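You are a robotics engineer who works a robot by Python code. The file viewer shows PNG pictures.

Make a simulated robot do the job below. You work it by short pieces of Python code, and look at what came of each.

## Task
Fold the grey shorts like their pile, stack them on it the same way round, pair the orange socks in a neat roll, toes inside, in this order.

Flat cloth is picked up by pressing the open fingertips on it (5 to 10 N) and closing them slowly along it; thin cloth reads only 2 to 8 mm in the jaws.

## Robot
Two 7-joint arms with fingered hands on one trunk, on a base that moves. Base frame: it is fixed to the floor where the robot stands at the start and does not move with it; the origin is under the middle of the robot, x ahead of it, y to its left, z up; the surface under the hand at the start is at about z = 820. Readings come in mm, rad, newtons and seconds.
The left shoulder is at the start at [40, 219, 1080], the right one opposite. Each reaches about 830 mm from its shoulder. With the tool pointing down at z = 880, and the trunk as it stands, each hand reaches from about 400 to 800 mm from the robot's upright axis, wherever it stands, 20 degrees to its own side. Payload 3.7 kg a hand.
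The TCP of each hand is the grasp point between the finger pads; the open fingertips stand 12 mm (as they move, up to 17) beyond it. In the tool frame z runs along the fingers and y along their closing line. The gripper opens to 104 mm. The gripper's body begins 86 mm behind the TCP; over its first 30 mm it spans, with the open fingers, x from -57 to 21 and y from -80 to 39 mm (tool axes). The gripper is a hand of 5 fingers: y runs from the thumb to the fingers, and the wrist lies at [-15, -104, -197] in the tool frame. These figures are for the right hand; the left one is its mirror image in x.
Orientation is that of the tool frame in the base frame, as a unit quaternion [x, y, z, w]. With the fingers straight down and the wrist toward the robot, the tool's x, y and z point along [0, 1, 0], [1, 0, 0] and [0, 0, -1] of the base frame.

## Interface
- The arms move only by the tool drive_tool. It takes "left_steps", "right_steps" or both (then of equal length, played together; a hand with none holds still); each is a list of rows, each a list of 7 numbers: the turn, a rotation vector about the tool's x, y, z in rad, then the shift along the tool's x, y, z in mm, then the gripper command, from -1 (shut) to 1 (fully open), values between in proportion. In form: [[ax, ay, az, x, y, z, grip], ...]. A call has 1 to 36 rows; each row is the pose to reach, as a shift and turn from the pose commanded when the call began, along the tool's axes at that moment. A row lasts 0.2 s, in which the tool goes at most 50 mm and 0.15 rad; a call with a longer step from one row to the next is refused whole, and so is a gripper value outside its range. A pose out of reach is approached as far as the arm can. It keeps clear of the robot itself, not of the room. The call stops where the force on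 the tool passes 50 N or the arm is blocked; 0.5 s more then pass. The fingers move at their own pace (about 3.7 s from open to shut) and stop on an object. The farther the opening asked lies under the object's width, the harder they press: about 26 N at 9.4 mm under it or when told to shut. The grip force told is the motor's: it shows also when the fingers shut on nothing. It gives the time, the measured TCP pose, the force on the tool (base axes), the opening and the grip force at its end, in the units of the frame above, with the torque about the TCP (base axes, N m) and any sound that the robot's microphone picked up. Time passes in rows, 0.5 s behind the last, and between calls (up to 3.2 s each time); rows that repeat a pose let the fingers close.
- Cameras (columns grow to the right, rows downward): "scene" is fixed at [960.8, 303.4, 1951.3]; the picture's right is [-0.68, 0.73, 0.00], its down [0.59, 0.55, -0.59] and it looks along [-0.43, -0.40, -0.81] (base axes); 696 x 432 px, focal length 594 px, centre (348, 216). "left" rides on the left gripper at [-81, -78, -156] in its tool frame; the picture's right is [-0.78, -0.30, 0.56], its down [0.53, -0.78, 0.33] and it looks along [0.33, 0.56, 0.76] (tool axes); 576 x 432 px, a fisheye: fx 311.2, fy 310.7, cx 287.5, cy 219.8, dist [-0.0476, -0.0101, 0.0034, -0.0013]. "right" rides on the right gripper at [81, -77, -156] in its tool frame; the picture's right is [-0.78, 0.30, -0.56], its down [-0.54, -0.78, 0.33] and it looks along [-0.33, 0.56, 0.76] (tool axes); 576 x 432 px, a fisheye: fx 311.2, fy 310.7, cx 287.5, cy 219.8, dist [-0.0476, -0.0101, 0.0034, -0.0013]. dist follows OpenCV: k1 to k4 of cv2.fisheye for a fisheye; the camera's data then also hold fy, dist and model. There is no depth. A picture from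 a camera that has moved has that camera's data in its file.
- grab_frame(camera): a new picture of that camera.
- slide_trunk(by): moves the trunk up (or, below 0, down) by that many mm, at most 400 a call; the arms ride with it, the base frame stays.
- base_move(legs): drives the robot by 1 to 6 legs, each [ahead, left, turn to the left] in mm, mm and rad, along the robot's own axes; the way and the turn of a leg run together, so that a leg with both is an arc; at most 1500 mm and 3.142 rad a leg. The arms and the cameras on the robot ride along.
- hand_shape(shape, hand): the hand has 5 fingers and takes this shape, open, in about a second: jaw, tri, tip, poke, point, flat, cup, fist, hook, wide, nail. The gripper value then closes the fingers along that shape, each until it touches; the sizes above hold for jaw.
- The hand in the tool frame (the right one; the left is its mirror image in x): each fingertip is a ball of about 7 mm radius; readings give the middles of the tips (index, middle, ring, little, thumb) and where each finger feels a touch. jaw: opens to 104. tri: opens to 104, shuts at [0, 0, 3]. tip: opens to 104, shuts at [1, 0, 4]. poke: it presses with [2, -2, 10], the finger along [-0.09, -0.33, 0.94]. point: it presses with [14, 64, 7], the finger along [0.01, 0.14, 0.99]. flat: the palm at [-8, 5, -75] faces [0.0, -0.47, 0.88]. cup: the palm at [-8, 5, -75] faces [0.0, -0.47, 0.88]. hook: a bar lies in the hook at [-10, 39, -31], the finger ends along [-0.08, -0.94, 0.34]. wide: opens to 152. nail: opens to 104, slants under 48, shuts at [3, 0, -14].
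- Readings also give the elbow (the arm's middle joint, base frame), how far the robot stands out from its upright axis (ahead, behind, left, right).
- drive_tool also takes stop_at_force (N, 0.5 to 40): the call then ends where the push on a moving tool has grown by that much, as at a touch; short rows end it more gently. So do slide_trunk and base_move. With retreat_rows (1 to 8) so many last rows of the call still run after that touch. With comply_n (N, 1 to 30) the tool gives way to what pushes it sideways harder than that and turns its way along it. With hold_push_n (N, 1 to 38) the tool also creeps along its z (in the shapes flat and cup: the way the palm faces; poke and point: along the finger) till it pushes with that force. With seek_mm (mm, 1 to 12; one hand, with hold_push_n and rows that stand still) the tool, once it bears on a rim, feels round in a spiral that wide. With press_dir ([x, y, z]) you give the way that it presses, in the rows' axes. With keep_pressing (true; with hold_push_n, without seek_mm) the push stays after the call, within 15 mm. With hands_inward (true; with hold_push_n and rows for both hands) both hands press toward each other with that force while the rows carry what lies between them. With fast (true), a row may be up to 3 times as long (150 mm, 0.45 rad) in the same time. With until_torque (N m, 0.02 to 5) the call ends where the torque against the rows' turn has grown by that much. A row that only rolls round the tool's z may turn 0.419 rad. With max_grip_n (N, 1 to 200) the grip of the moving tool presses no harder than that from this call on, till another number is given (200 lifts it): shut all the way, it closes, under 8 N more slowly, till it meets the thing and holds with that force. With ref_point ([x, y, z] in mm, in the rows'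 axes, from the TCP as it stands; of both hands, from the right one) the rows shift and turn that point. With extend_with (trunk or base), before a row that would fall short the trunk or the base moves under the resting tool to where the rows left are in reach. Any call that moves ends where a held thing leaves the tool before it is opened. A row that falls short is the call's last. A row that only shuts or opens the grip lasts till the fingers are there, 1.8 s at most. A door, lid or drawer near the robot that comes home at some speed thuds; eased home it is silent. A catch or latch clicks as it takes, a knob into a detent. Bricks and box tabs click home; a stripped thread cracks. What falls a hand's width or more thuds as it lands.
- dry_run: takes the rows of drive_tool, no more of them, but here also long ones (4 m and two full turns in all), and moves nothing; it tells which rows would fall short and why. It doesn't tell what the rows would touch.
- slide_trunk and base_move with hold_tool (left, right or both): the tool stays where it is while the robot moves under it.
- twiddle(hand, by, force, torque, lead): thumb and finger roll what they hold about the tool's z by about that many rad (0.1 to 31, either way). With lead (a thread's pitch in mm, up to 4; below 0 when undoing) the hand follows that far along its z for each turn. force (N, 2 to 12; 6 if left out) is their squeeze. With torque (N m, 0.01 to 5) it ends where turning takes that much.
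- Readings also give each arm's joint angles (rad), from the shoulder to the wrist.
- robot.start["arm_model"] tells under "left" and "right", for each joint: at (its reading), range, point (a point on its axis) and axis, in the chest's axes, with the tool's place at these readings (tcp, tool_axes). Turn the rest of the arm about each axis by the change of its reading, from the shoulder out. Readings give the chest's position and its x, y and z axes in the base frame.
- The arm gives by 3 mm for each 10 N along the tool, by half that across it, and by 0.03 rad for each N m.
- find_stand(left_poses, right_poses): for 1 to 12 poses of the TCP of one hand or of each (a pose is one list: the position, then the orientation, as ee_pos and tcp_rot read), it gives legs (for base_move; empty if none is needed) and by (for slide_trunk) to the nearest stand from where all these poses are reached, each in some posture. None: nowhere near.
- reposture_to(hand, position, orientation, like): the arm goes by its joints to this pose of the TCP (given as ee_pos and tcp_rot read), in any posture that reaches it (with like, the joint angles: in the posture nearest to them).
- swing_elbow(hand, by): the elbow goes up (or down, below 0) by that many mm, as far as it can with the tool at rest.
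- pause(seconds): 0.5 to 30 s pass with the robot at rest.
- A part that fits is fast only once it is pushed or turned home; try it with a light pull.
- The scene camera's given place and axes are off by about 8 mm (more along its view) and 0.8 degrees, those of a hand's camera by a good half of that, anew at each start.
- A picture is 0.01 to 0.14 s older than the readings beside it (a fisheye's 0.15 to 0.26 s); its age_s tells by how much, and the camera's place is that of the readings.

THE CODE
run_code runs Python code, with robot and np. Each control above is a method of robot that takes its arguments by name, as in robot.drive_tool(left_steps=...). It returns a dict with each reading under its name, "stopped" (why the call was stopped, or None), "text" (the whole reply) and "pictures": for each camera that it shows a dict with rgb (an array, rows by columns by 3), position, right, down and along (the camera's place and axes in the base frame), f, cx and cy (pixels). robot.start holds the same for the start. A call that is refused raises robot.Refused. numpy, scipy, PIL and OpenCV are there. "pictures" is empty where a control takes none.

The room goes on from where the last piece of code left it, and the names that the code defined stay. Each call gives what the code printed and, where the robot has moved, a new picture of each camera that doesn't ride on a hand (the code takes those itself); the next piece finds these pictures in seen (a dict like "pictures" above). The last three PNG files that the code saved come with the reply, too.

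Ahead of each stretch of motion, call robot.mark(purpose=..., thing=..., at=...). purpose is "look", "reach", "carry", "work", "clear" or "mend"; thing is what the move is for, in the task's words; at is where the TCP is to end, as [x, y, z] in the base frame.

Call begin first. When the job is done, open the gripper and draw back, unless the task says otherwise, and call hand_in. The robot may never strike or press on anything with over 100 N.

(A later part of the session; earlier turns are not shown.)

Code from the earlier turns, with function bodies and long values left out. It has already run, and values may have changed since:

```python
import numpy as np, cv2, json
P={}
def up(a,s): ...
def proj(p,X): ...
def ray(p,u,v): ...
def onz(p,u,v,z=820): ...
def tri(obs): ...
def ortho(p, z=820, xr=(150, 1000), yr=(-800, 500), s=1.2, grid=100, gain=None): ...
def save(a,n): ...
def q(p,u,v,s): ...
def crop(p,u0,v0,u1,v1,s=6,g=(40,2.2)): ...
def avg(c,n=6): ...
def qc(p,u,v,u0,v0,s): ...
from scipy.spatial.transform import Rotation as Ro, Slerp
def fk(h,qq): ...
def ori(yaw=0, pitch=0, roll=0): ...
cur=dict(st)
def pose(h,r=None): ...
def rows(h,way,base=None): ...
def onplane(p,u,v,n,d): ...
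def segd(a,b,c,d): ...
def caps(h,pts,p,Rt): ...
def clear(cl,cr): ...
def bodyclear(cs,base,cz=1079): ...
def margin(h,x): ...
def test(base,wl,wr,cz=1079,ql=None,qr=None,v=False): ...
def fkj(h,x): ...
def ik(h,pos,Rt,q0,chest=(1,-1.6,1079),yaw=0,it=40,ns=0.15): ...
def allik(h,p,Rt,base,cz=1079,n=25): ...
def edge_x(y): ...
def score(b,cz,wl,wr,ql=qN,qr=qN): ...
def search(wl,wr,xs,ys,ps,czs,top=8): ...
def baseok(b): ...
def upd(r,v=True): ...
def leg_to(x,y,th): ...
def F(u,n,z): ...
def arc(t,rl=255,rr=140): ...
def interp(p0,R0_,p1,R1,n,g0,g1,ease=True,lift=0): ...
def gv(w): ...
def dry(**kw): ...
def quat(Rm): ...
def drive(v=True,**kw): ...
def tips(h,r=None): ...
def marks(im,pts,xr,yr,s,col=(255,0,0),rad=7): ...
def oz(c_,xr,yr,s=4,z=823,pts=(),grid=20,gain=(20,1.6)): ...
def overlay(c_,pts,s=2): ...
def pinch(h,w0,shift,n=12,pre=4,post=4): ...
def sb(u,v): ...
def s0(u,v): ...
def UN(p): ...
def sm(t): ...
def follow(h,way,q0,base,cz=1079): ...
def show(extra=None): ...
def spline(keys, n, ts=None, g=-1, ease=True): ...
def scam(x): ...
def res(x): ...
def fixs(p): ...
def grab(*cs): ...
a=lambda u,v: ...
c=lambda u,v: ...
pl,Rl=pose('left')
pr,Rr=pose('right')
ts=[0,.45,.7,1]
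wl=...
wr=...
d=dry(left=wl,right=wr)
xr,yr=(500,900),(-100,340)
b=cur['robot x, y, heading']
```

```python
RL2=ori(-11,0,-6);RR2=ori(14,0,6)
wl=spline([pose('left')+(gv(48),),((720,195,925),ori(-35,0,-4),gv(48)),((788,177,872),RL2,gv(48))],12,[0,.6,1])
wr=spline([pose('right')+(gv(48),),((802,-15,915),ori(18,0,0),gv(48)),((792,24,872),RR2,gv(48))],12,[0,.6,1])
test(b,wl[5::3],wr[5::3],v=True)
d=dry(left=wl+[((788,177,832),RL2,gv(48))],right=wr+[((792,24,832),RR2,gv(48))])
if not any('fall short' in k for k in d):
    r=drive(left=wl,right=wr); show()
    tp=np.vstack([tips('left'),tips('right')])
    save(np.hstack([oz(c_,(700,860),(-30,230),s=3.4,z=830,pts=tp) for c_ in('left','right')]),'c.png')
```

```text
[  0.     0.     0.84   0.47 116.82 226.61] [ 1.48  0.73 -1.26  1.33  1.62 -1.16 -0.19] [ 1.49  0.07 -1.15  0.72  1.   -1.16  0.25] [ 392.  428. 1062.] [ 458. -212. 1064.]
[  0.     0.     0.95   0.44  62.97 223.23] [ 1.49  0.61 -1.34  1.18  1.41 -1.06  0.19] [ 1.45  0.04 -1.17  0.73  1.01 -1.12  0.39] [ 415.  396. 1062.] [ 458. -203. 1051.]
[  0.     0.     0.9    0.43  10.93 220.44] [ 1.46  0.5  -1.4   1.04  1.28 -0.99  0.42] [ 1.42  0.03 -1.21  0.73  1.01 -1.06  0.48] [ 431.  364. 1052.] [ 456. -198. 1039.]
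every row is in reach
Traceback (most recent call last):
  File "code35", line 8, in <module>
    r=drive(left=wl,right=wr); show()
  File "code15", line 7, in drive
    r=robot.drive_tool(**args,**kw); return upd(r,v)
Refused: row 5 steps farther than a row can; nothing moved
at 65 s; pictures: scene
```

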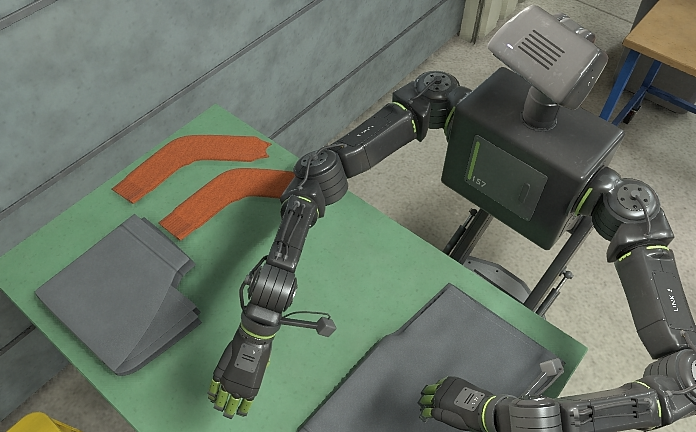

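```python
def steps_ok(h,w):
    p,Rm=pose(h);m=[0,0]
    for a,b_,g in w:
        m[0]=max(m[0],np.linalg.norm(np.array(a)-p));m[1]=max(m[1],np.linalg.norm(Ro.from_matrix(Rm.T@b_).as_rotvec()));p,Rm=np.array(a),b_
    return m[0]<49 and m[1]<.147
def go(n,ts=None,ease=True,hold=0,run=True,opts={},**keys):
    while True:
        W={h:spline([pose(h)+(k[0][2] if len(k[0])>2 and False else G[h],)]+[(a[0],a[1],a[2] if len(a)>2 else G[h]) for a in k],n,ts,ease=ease) for h,k in keys.items()}
        if all(steps_ok(h,w) for h,w in W.items()): break
        n+=1
    W={h:w+w[-1:]*hold for h,w in W.items()}
    d=dry(**W)
    if any('fall short' in k for k in d) or not run: print('NOT RUN',n); return None
    for h in W: G[h]=W[h][-1][2]
    return drive(**W,**opts)
G={'left':gv(48),'right':gv(48)}
r=go(14,[0,.62,1],left=[((720,195,925),ori(-35,0,-4)),((788,177,872),RL2)],right=[((802,-15,915),ori(18,0,0)),((792,24,872),RR2)])
show()
tp=np.vstack([tips('left'),tips('right')])
save(np.hstack([oz(c_,(700,860),(-30,230),s=3.4,z=830,pts=tp) for c_ in('left','right')]),'c.png')
```

```text
every row is in reach
t 68.2 stopped None base [97.9, 11.0, -0.005] chest [101.6, 10.9, 1078.5]
  left [788.4, 178.2, 870.9] F [-0.1, 0.1, -0.1] w 47.5 g 0.0 q [1.45, 0.48, -1.36, 1.02, 1.26, -1.01, 0.4]
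  right [792.5, 25.5, 871.7] F [-0.1, 0.0, 0.0] w 47.8 g 0.1 q [1.39, 0.01, -1.1, 0.72, 0.92, -1.1, 0.45]
   left joints allow a turn about the tool's z of : [0.698, -1.222]
   right joints allow a turn about the tool's z of : [0.698, -0.524]
at 68 s; pictures: scene, a.png, b.png, c.png
```

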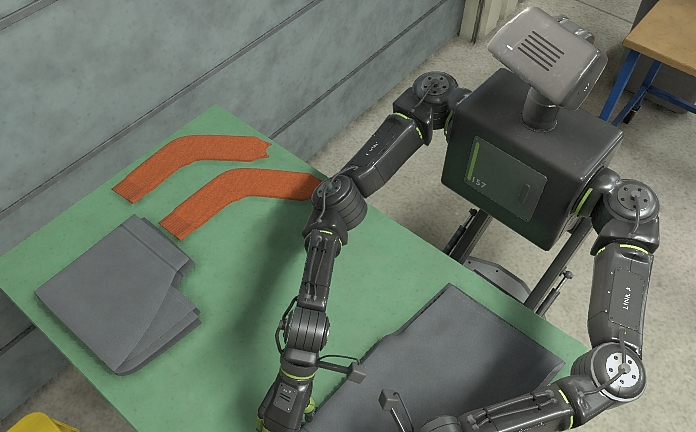

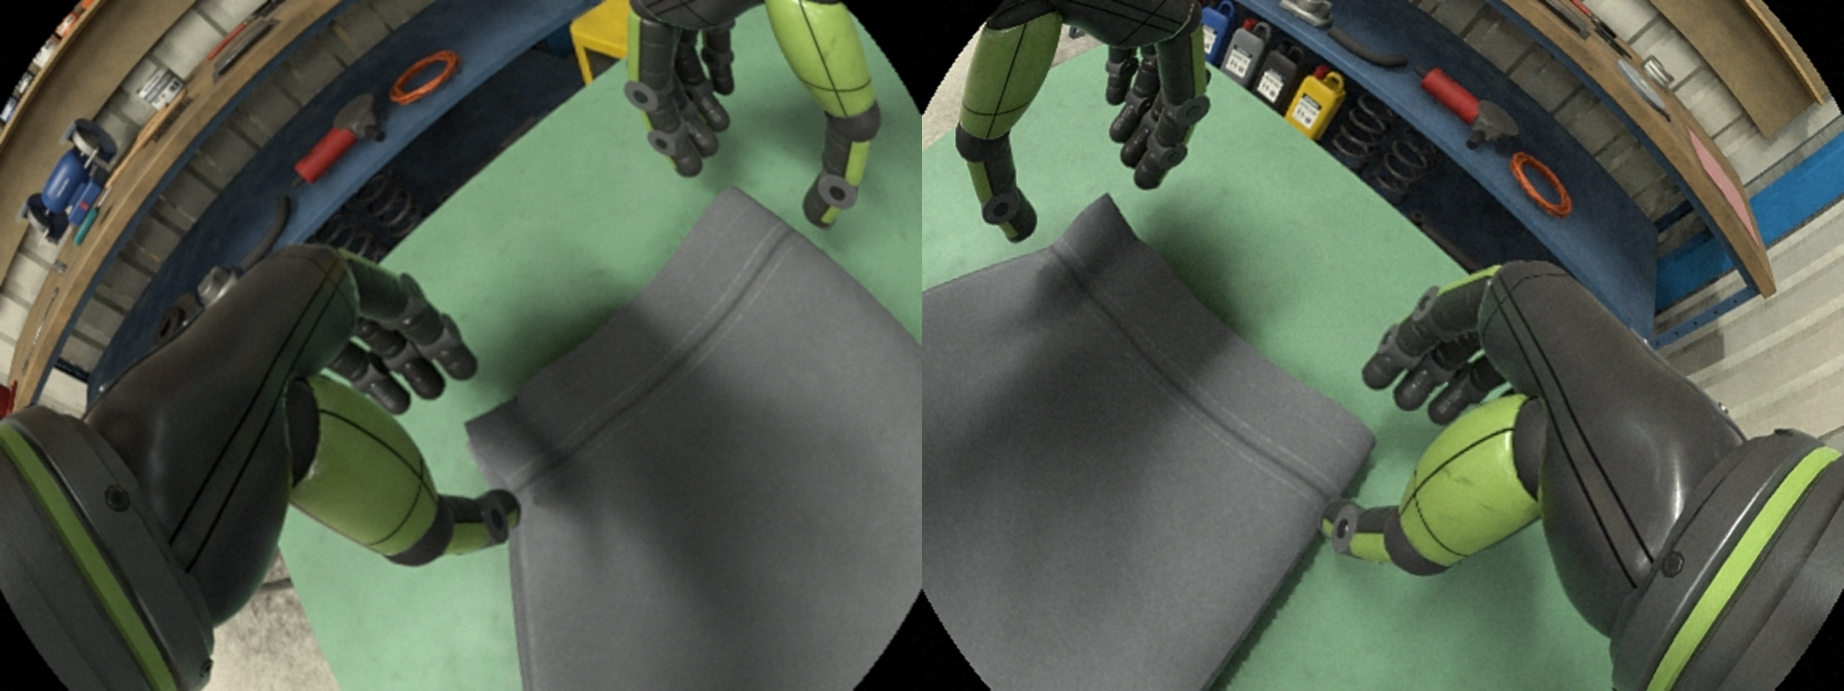

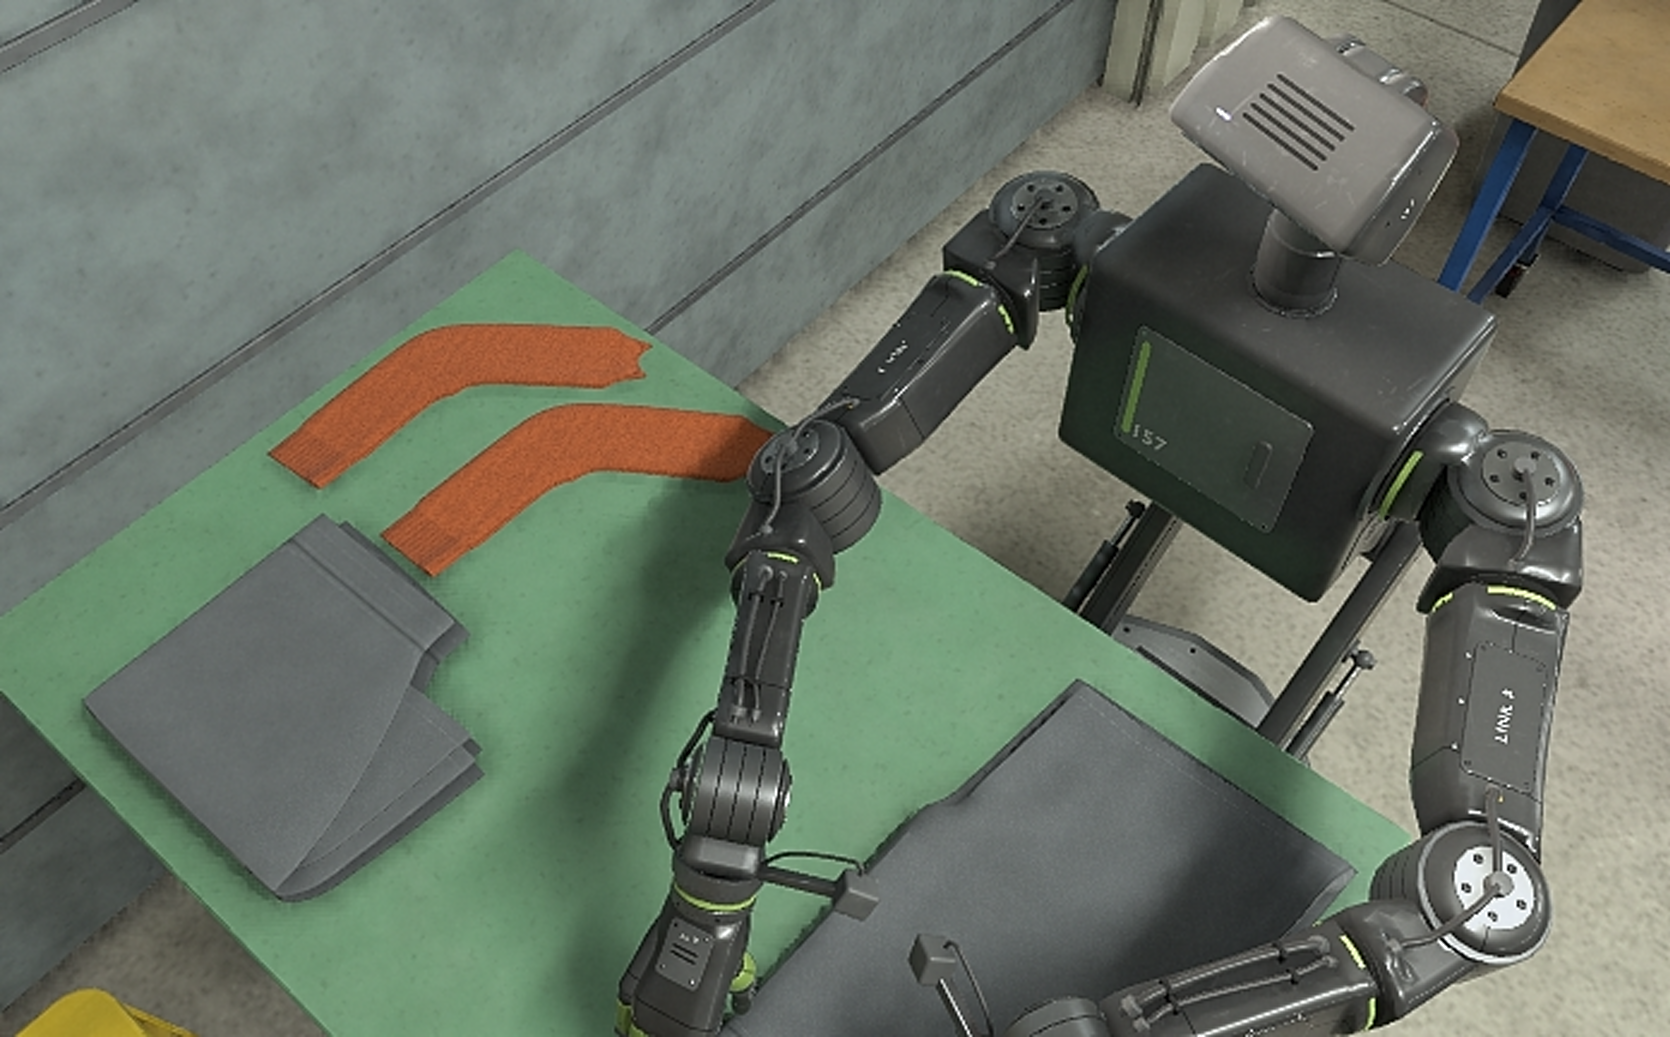

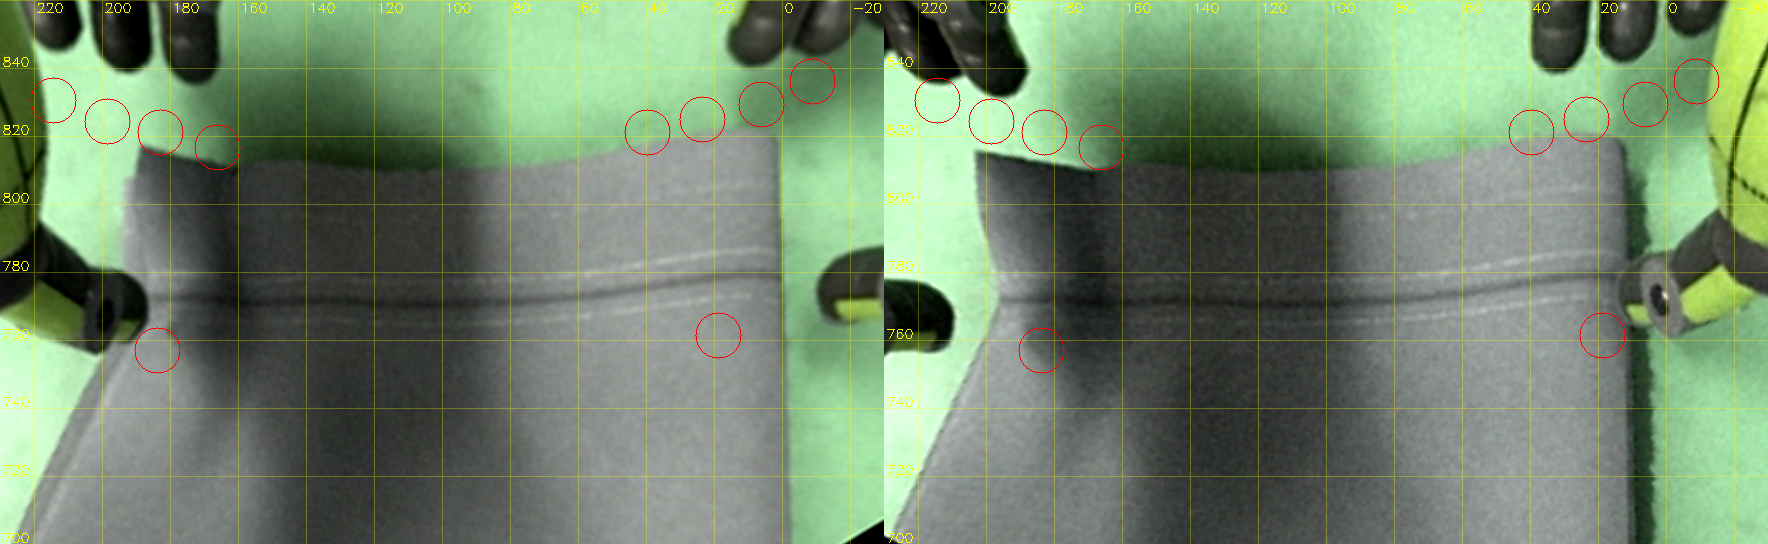

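```python
r=go(4,left=[((791,175,839),RL2)],right=[((794,32,839),RR2)])
r=drive(left=pinch('left',48,(-16,0,0)),right=pinch('right',48,(-16,0,0)),hold_push_n=9);G={'left':-1,'right':-1}
grab()
save(np.hstack([crop(P['left'],230,100,560,380,2.8,g=(10,1.7)),crop(P['right'],16,100,346,380,2.8,g=(10,1.7))]),'a.png')
save(up(P['scene']['rgb'],2.4),'b.png')
print(cur['left_fingertips'],cur['right_fingertips'])
```

```text
every row is in reach
t 69.5 stopped None base [97.9, 11.0, -0.005] chest [101.4, 11.0, 1081.1]
  left [791.1, 174.3, 839.6] F [-0.2, 0.4, 0.3] w 47.8 g 0.1 q [1.41, 0.46, -1.39, 0.98, 1.25, -0.94, 0.39]
  right [793.9, 31.4, 839.4] F [-0.2, 0.2, 1.3] w 48.1 g 0.0 q [1.34, -0.02, -1.11, 0.67, 0.9, -1.03, 0.45]
   left joints allow a turn about the tool's z of : [0.698, -1.222]
   right joints allow a turn about the tool's z of : [0.524, -0.349]
t 74.0 stopped None base [97.9, 11.0, -0.005] chest [99.2, 10.9, 1080.9]
  left [776.1, 171.1, 831.7] F [1.8, -1.7, 9.3] w 8.9 g 25.8 q [1.38, 0.51, -1.39, 1.09, 1.2, -0.92, 0.47]
  right [778.1, 34.2, 830.6] F [1.9, 1.4, 9.3] w 4.1 g 26.5 q [1.3, 0.03, -1.12, 0.81, 0.86, -1.04, 0.53]
   left_mean force : [2.12, -1.45, 9.5]
   right_mean force : [2.3, 1.15, 9.59]
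   left joints allow a turn about the tool's z of : [0.873, -1.396]
   right joints allow a turn about the tool's z of : [0.698, -0.524]
[[-5.0, 14.0, 3.9], [10.4, 12.3, 2.3], [28.3, 6.5, 2.0], [43.2, 8.2, -12.3], [-2.2, -3.2, -0.2]] [[9.4, 9.5, 3.7], [-12.1, 10.3, 2.9], [-27.0, 4.5, 0.0], [-43.1, 5.9, -11.7], [3.5, -0.8, -0.7]]
at 74 s; pictures: scene, a.png, b.png
```

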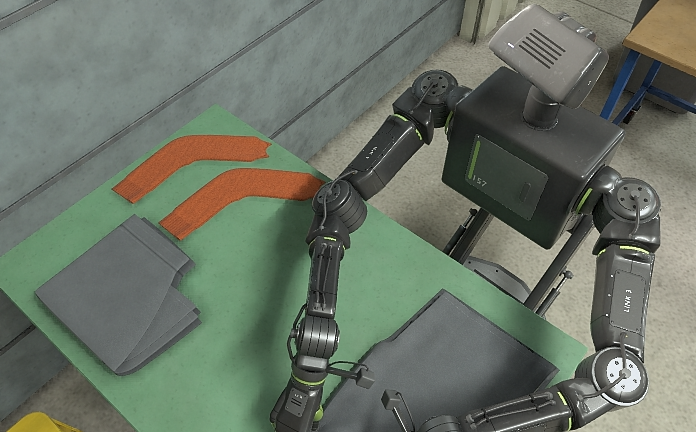

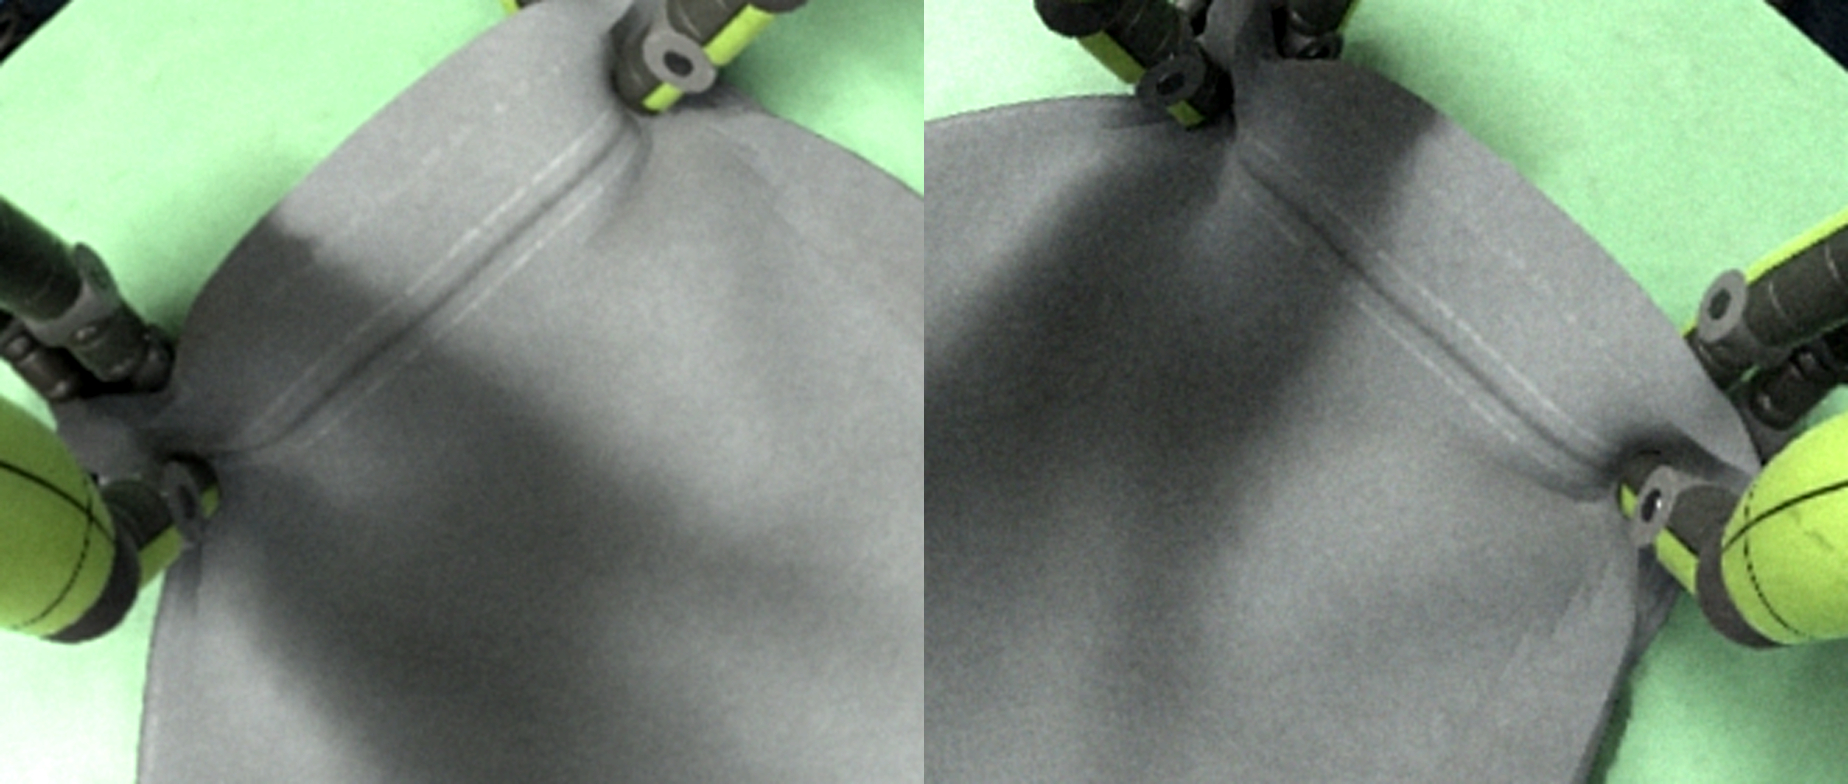

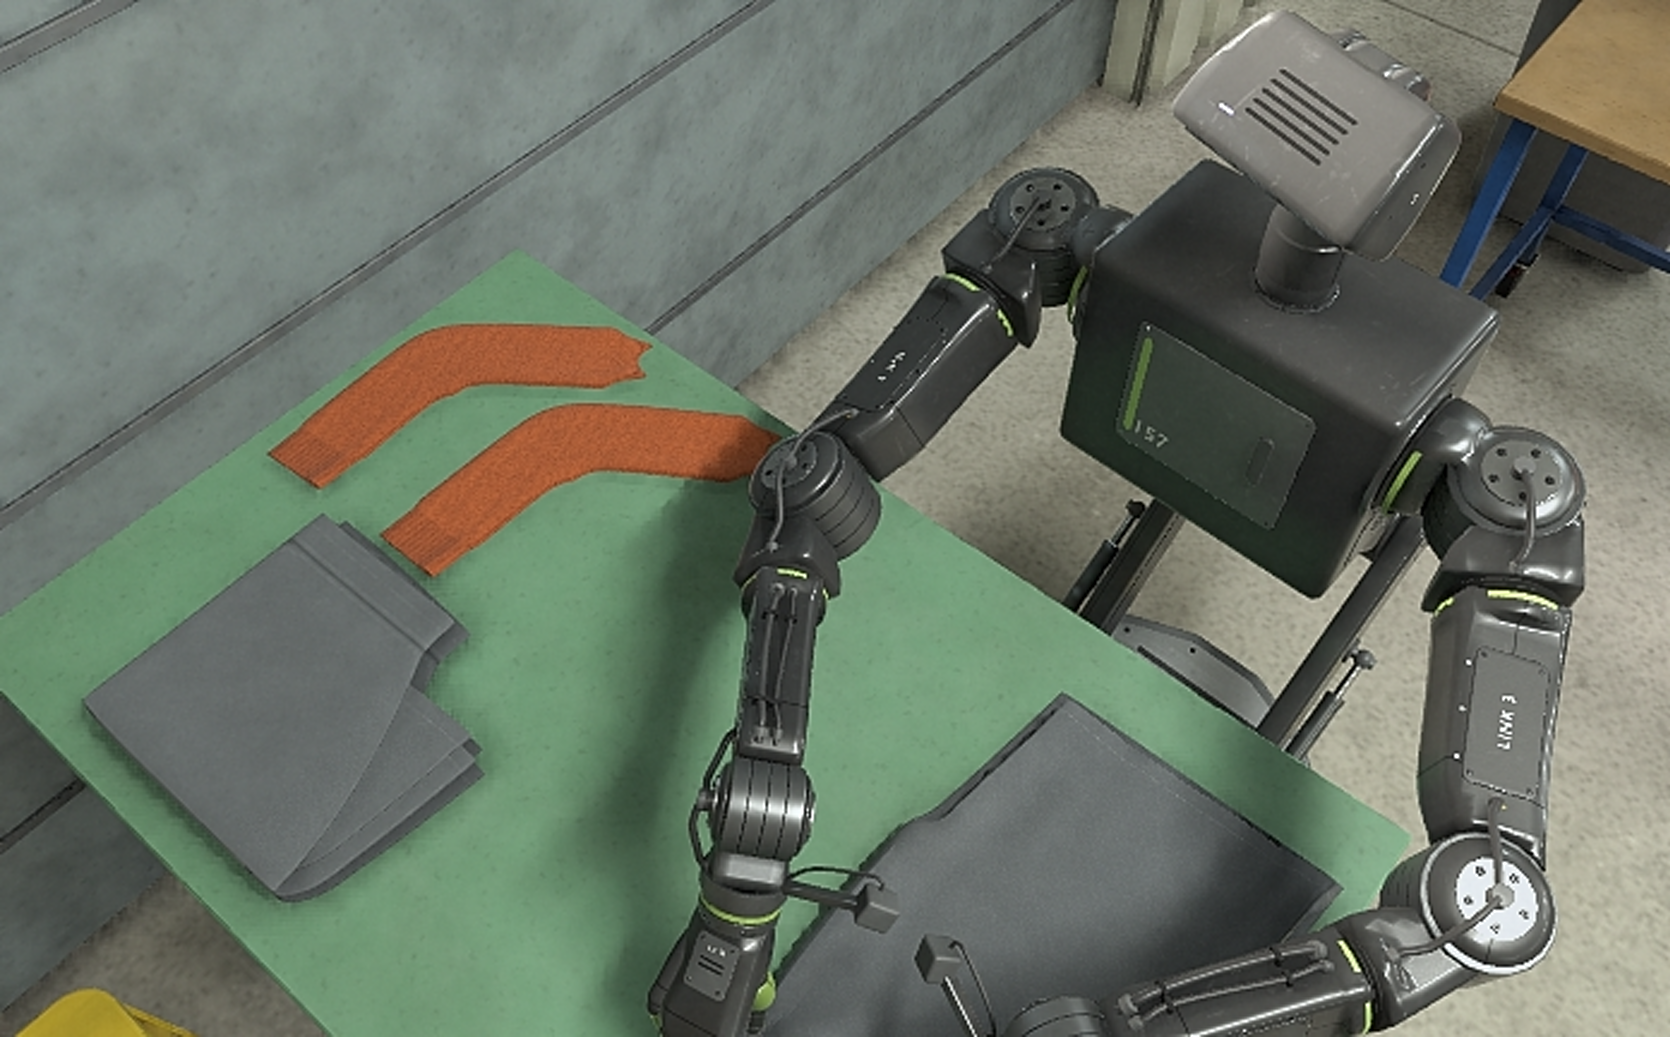

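```python
def sp(u,v,z=822,s=2.4): return onz(*q(P['scene'],u,v,s),z=z)
h1,h2=sp(1063,693),sp(1340,887);print(h1,h2,np.degrees(np.arctan2(h1[0]-h2[0],h2[1]-h1[1])))
pl,Rl=pose('left');pr,Rr=pose('right')
hem_x=(h1[0]+h2[0])/2+0.03*(160-103)
xf=hem_x+201;print('hem',hem_x,'fold',xf,'radius',(pl[0]+pr[0])/2-xf)
a2=np.radians(1.7);U2=np.array([np.cos(a2),np.sin(a2),0]);N2=np.array([-np.sin(a2),np.cos(a2),0])
rad=(pl[0]+pr[0])/2-xf
def pit(Rm,deg): return Ro.from_rotvec(-N2*np.radians(deg)).as_matrix()@Rm
def off(deg,r_): return U2*(r_*np.cos(np.radians(deg))-rad)+np.array([0,0,r_*np.sin(np.radians(deg))])
PL0,PR0,RL0,RR0=pl,pr,Rl,Rr
robot.mark(purpose='work',thing='grey shorts',at=[xf-rad,103,845])
r=go(12,[0,.33,.66,1],left=[(pl+off(a,rad-2),pit(Rl,a/4)) for a in(17,34,50)],right=[(pr+off(a,rad-2),pit(Rr,a/4)) for a in(17,34,50)])
show()
```

```text
[357.55861883  19.07840805 822.        ] [350.96114086 299.21652714 822.        ] 1.349112293566564
hem 355.9698798417175 fold 556.9698798417176 radius 220.13012015828247
every row is in reach
t 76.8 stopped None base [97.9, 11.0, -0.005] chest [100.2, 11.1, 1079.8]
  left [697.0, 169.5, 992.2] F [0.0, -2.0, -0.6] w 0.0 g 25.7 q [1.59, 0.78, -1.33, 1.72, 1.07, -1.15, 0.81]
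  right [698.3, 31.7, 992.7] F [-0.5, 2.8, -0.6] w 1.1 g 25.9 q [1.42, 0.26, -1.08, 1.53, 0.75, -1.41, 0.87]
   left joints allow a turn about the tool's z of : [2.094, -2.443]
   right joints allow a turn about the tool's z of : [1.745, -1.745]
at 77 s; pictures: scene, a.png, b.png
```

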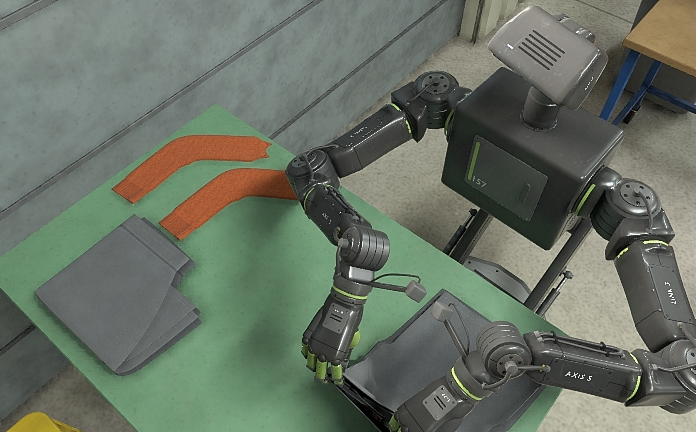

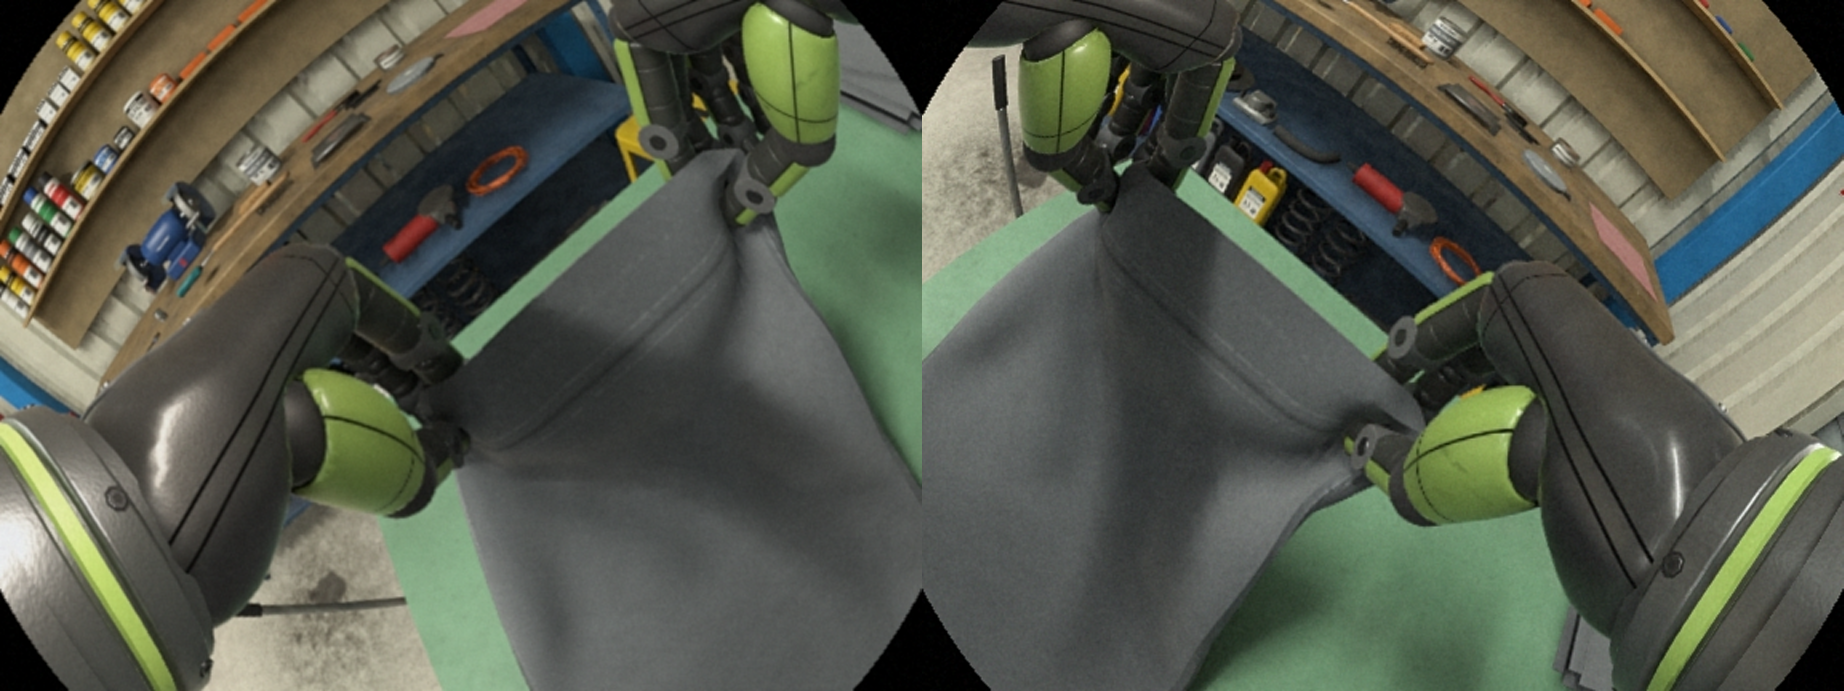

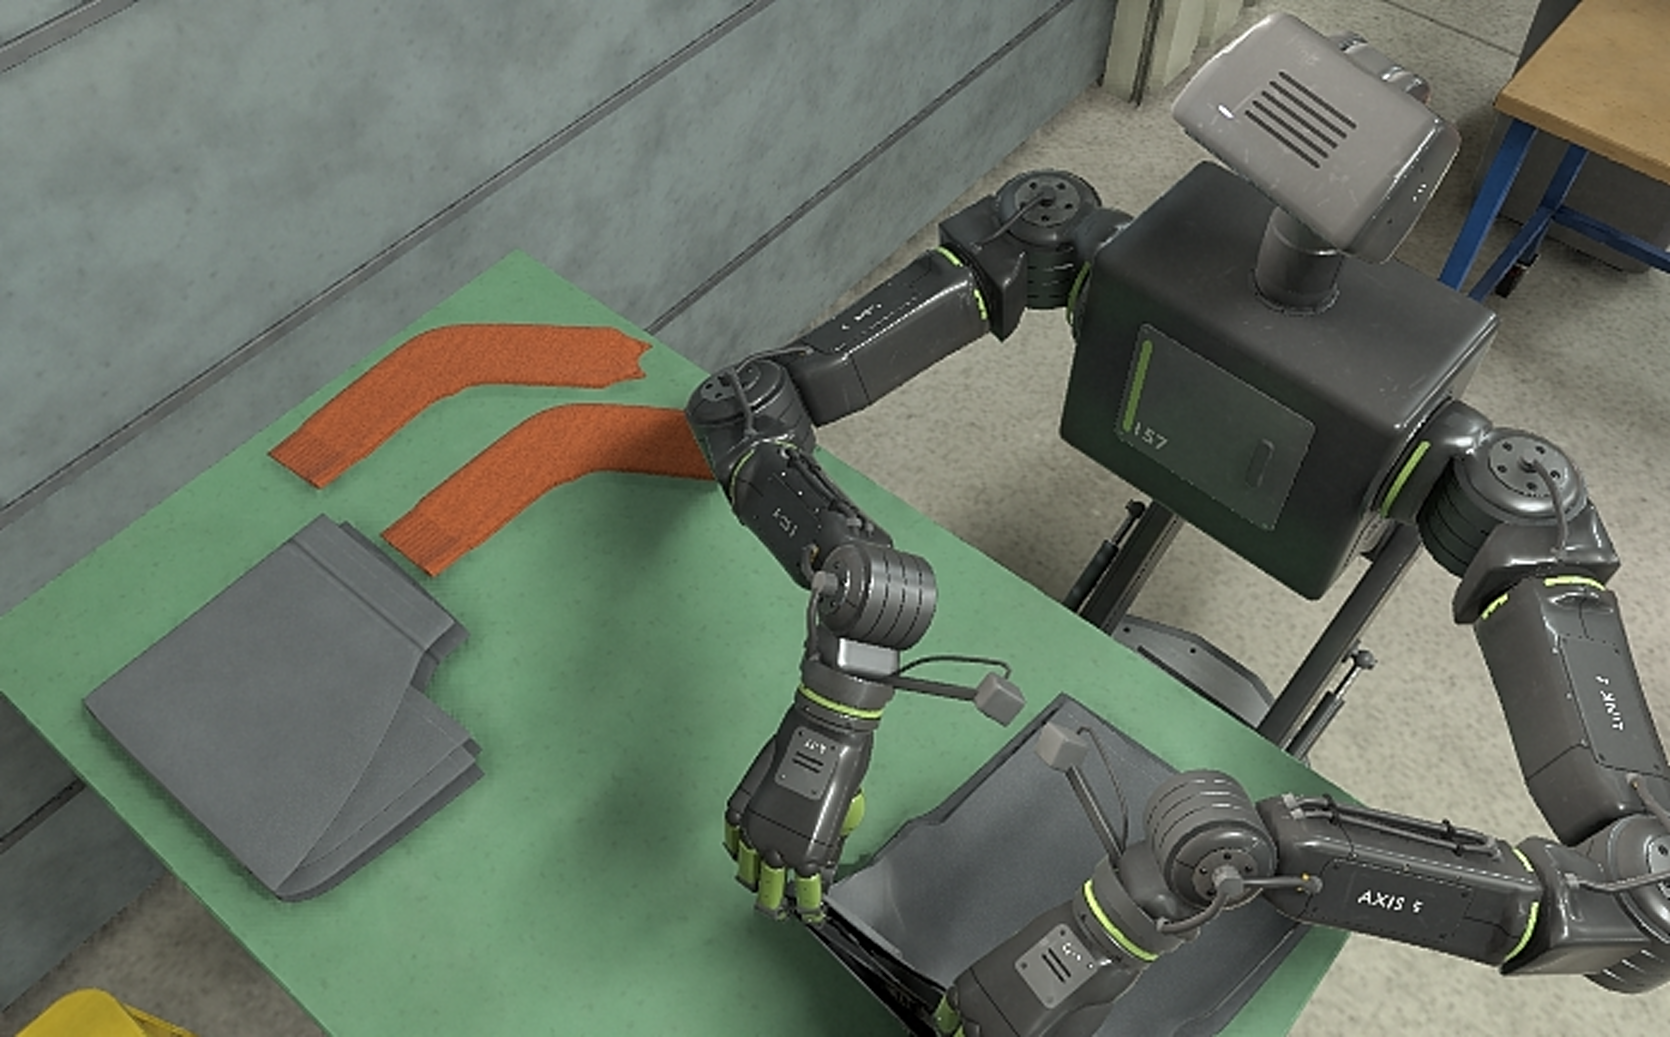

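```python
Sa=fixs(avg('scene',4)[0])
save(crop(Sa,290,320,450,432,10,g=(0,2.2)),'a.png')
save(np.hstack([crop(P['left'],220,60,560,330,2.8,g=(10,1.9)),crop(P['right'],16,60,356,330,2.8,g=(10,1.9))]),'b.png')
print(cur['left_fingertips'],cur['right_fingertips'])
```

```text
[[-8.3, 7.5, 3.8], [13.2, 12.3, 6.2], [27.2, 2.7, 1.1], [43.9, 2.1, -11.6], [6.7, 2.7, -2.2]] [[11.0, 9.6, 5.4], [-10.8, 6.9, 3.5], [-27.3, 2.4, 0.1], [-42.1, 3.8, -11.8], [4.0, -0.2, -0.6]]
at 77 s; pictures: a.png, b.png
```

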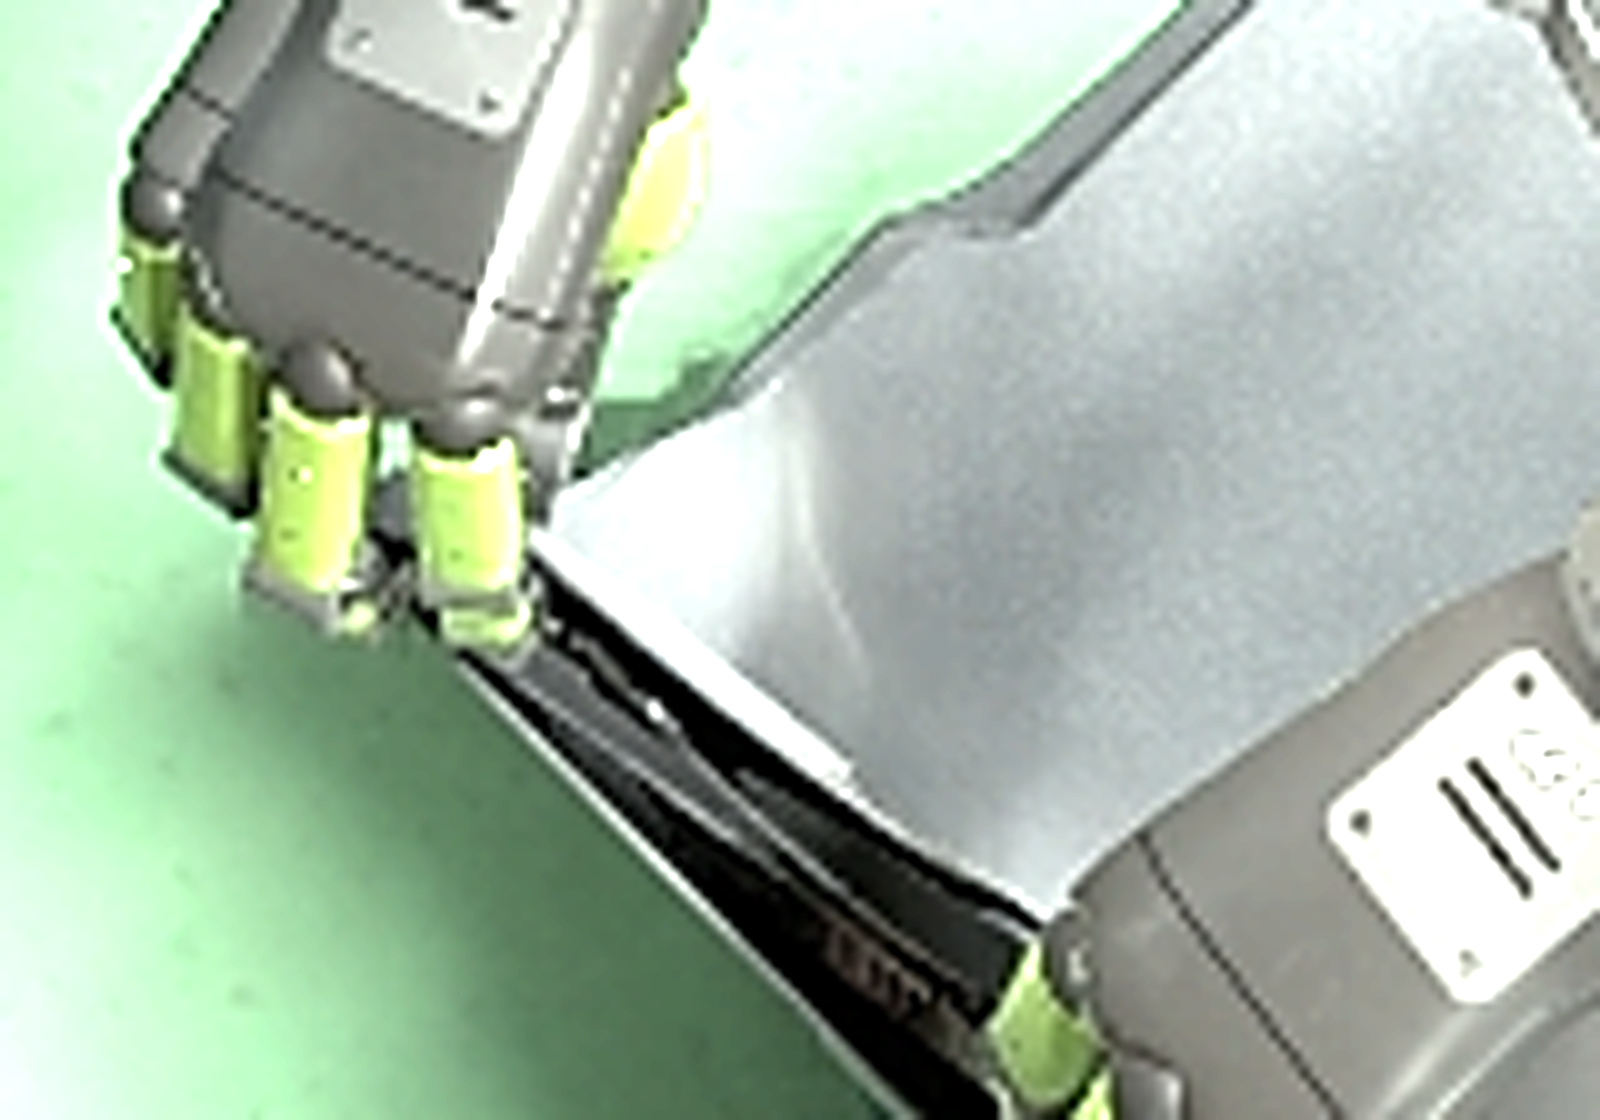

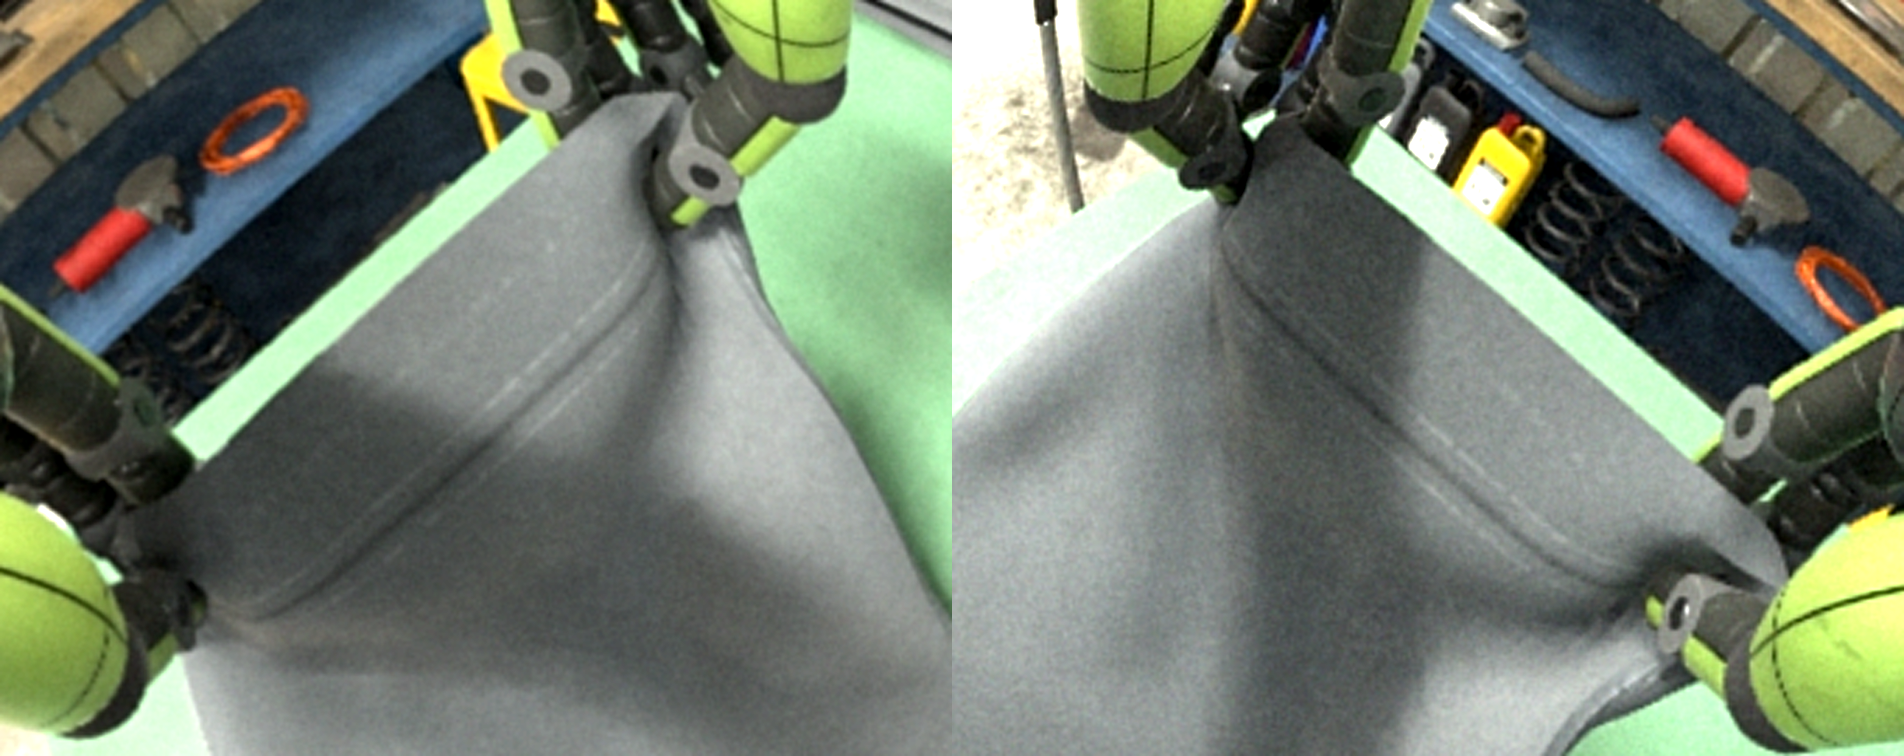

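```python
bx,by,bt=cur['robot x, y, heading']
r=upd(robot.base_move(legs=[leg_to(bx-280*U2[0],by-280*U2[1],bt)]))
show()
save(crop(P['scene'],330,200,600,432,5,g=(10,1.9)),'c.png')
```

```text
t 79.9 stopped None base [-185.9, -3.3, 0.008] chest [-179.8, -0.2, 1079.8]
  left [415.4, 161.2, 992.4] F [-0.1, -2.0, -0.6] w 0.0 g 25.8 q [1.59, 0.78, -1.33, 1.72, 1.07, -1.15, 0.81]
  right [418.1, 23.9, 992.0] F [0.1, 2.3, -0.6] w 0.8 g 26.5 q [1.42, 0.26, -1.08, 1.53, 0.75, -1.41, 0.86]
at 80 s; pictures: scene, a.png, b.png, c.png
```

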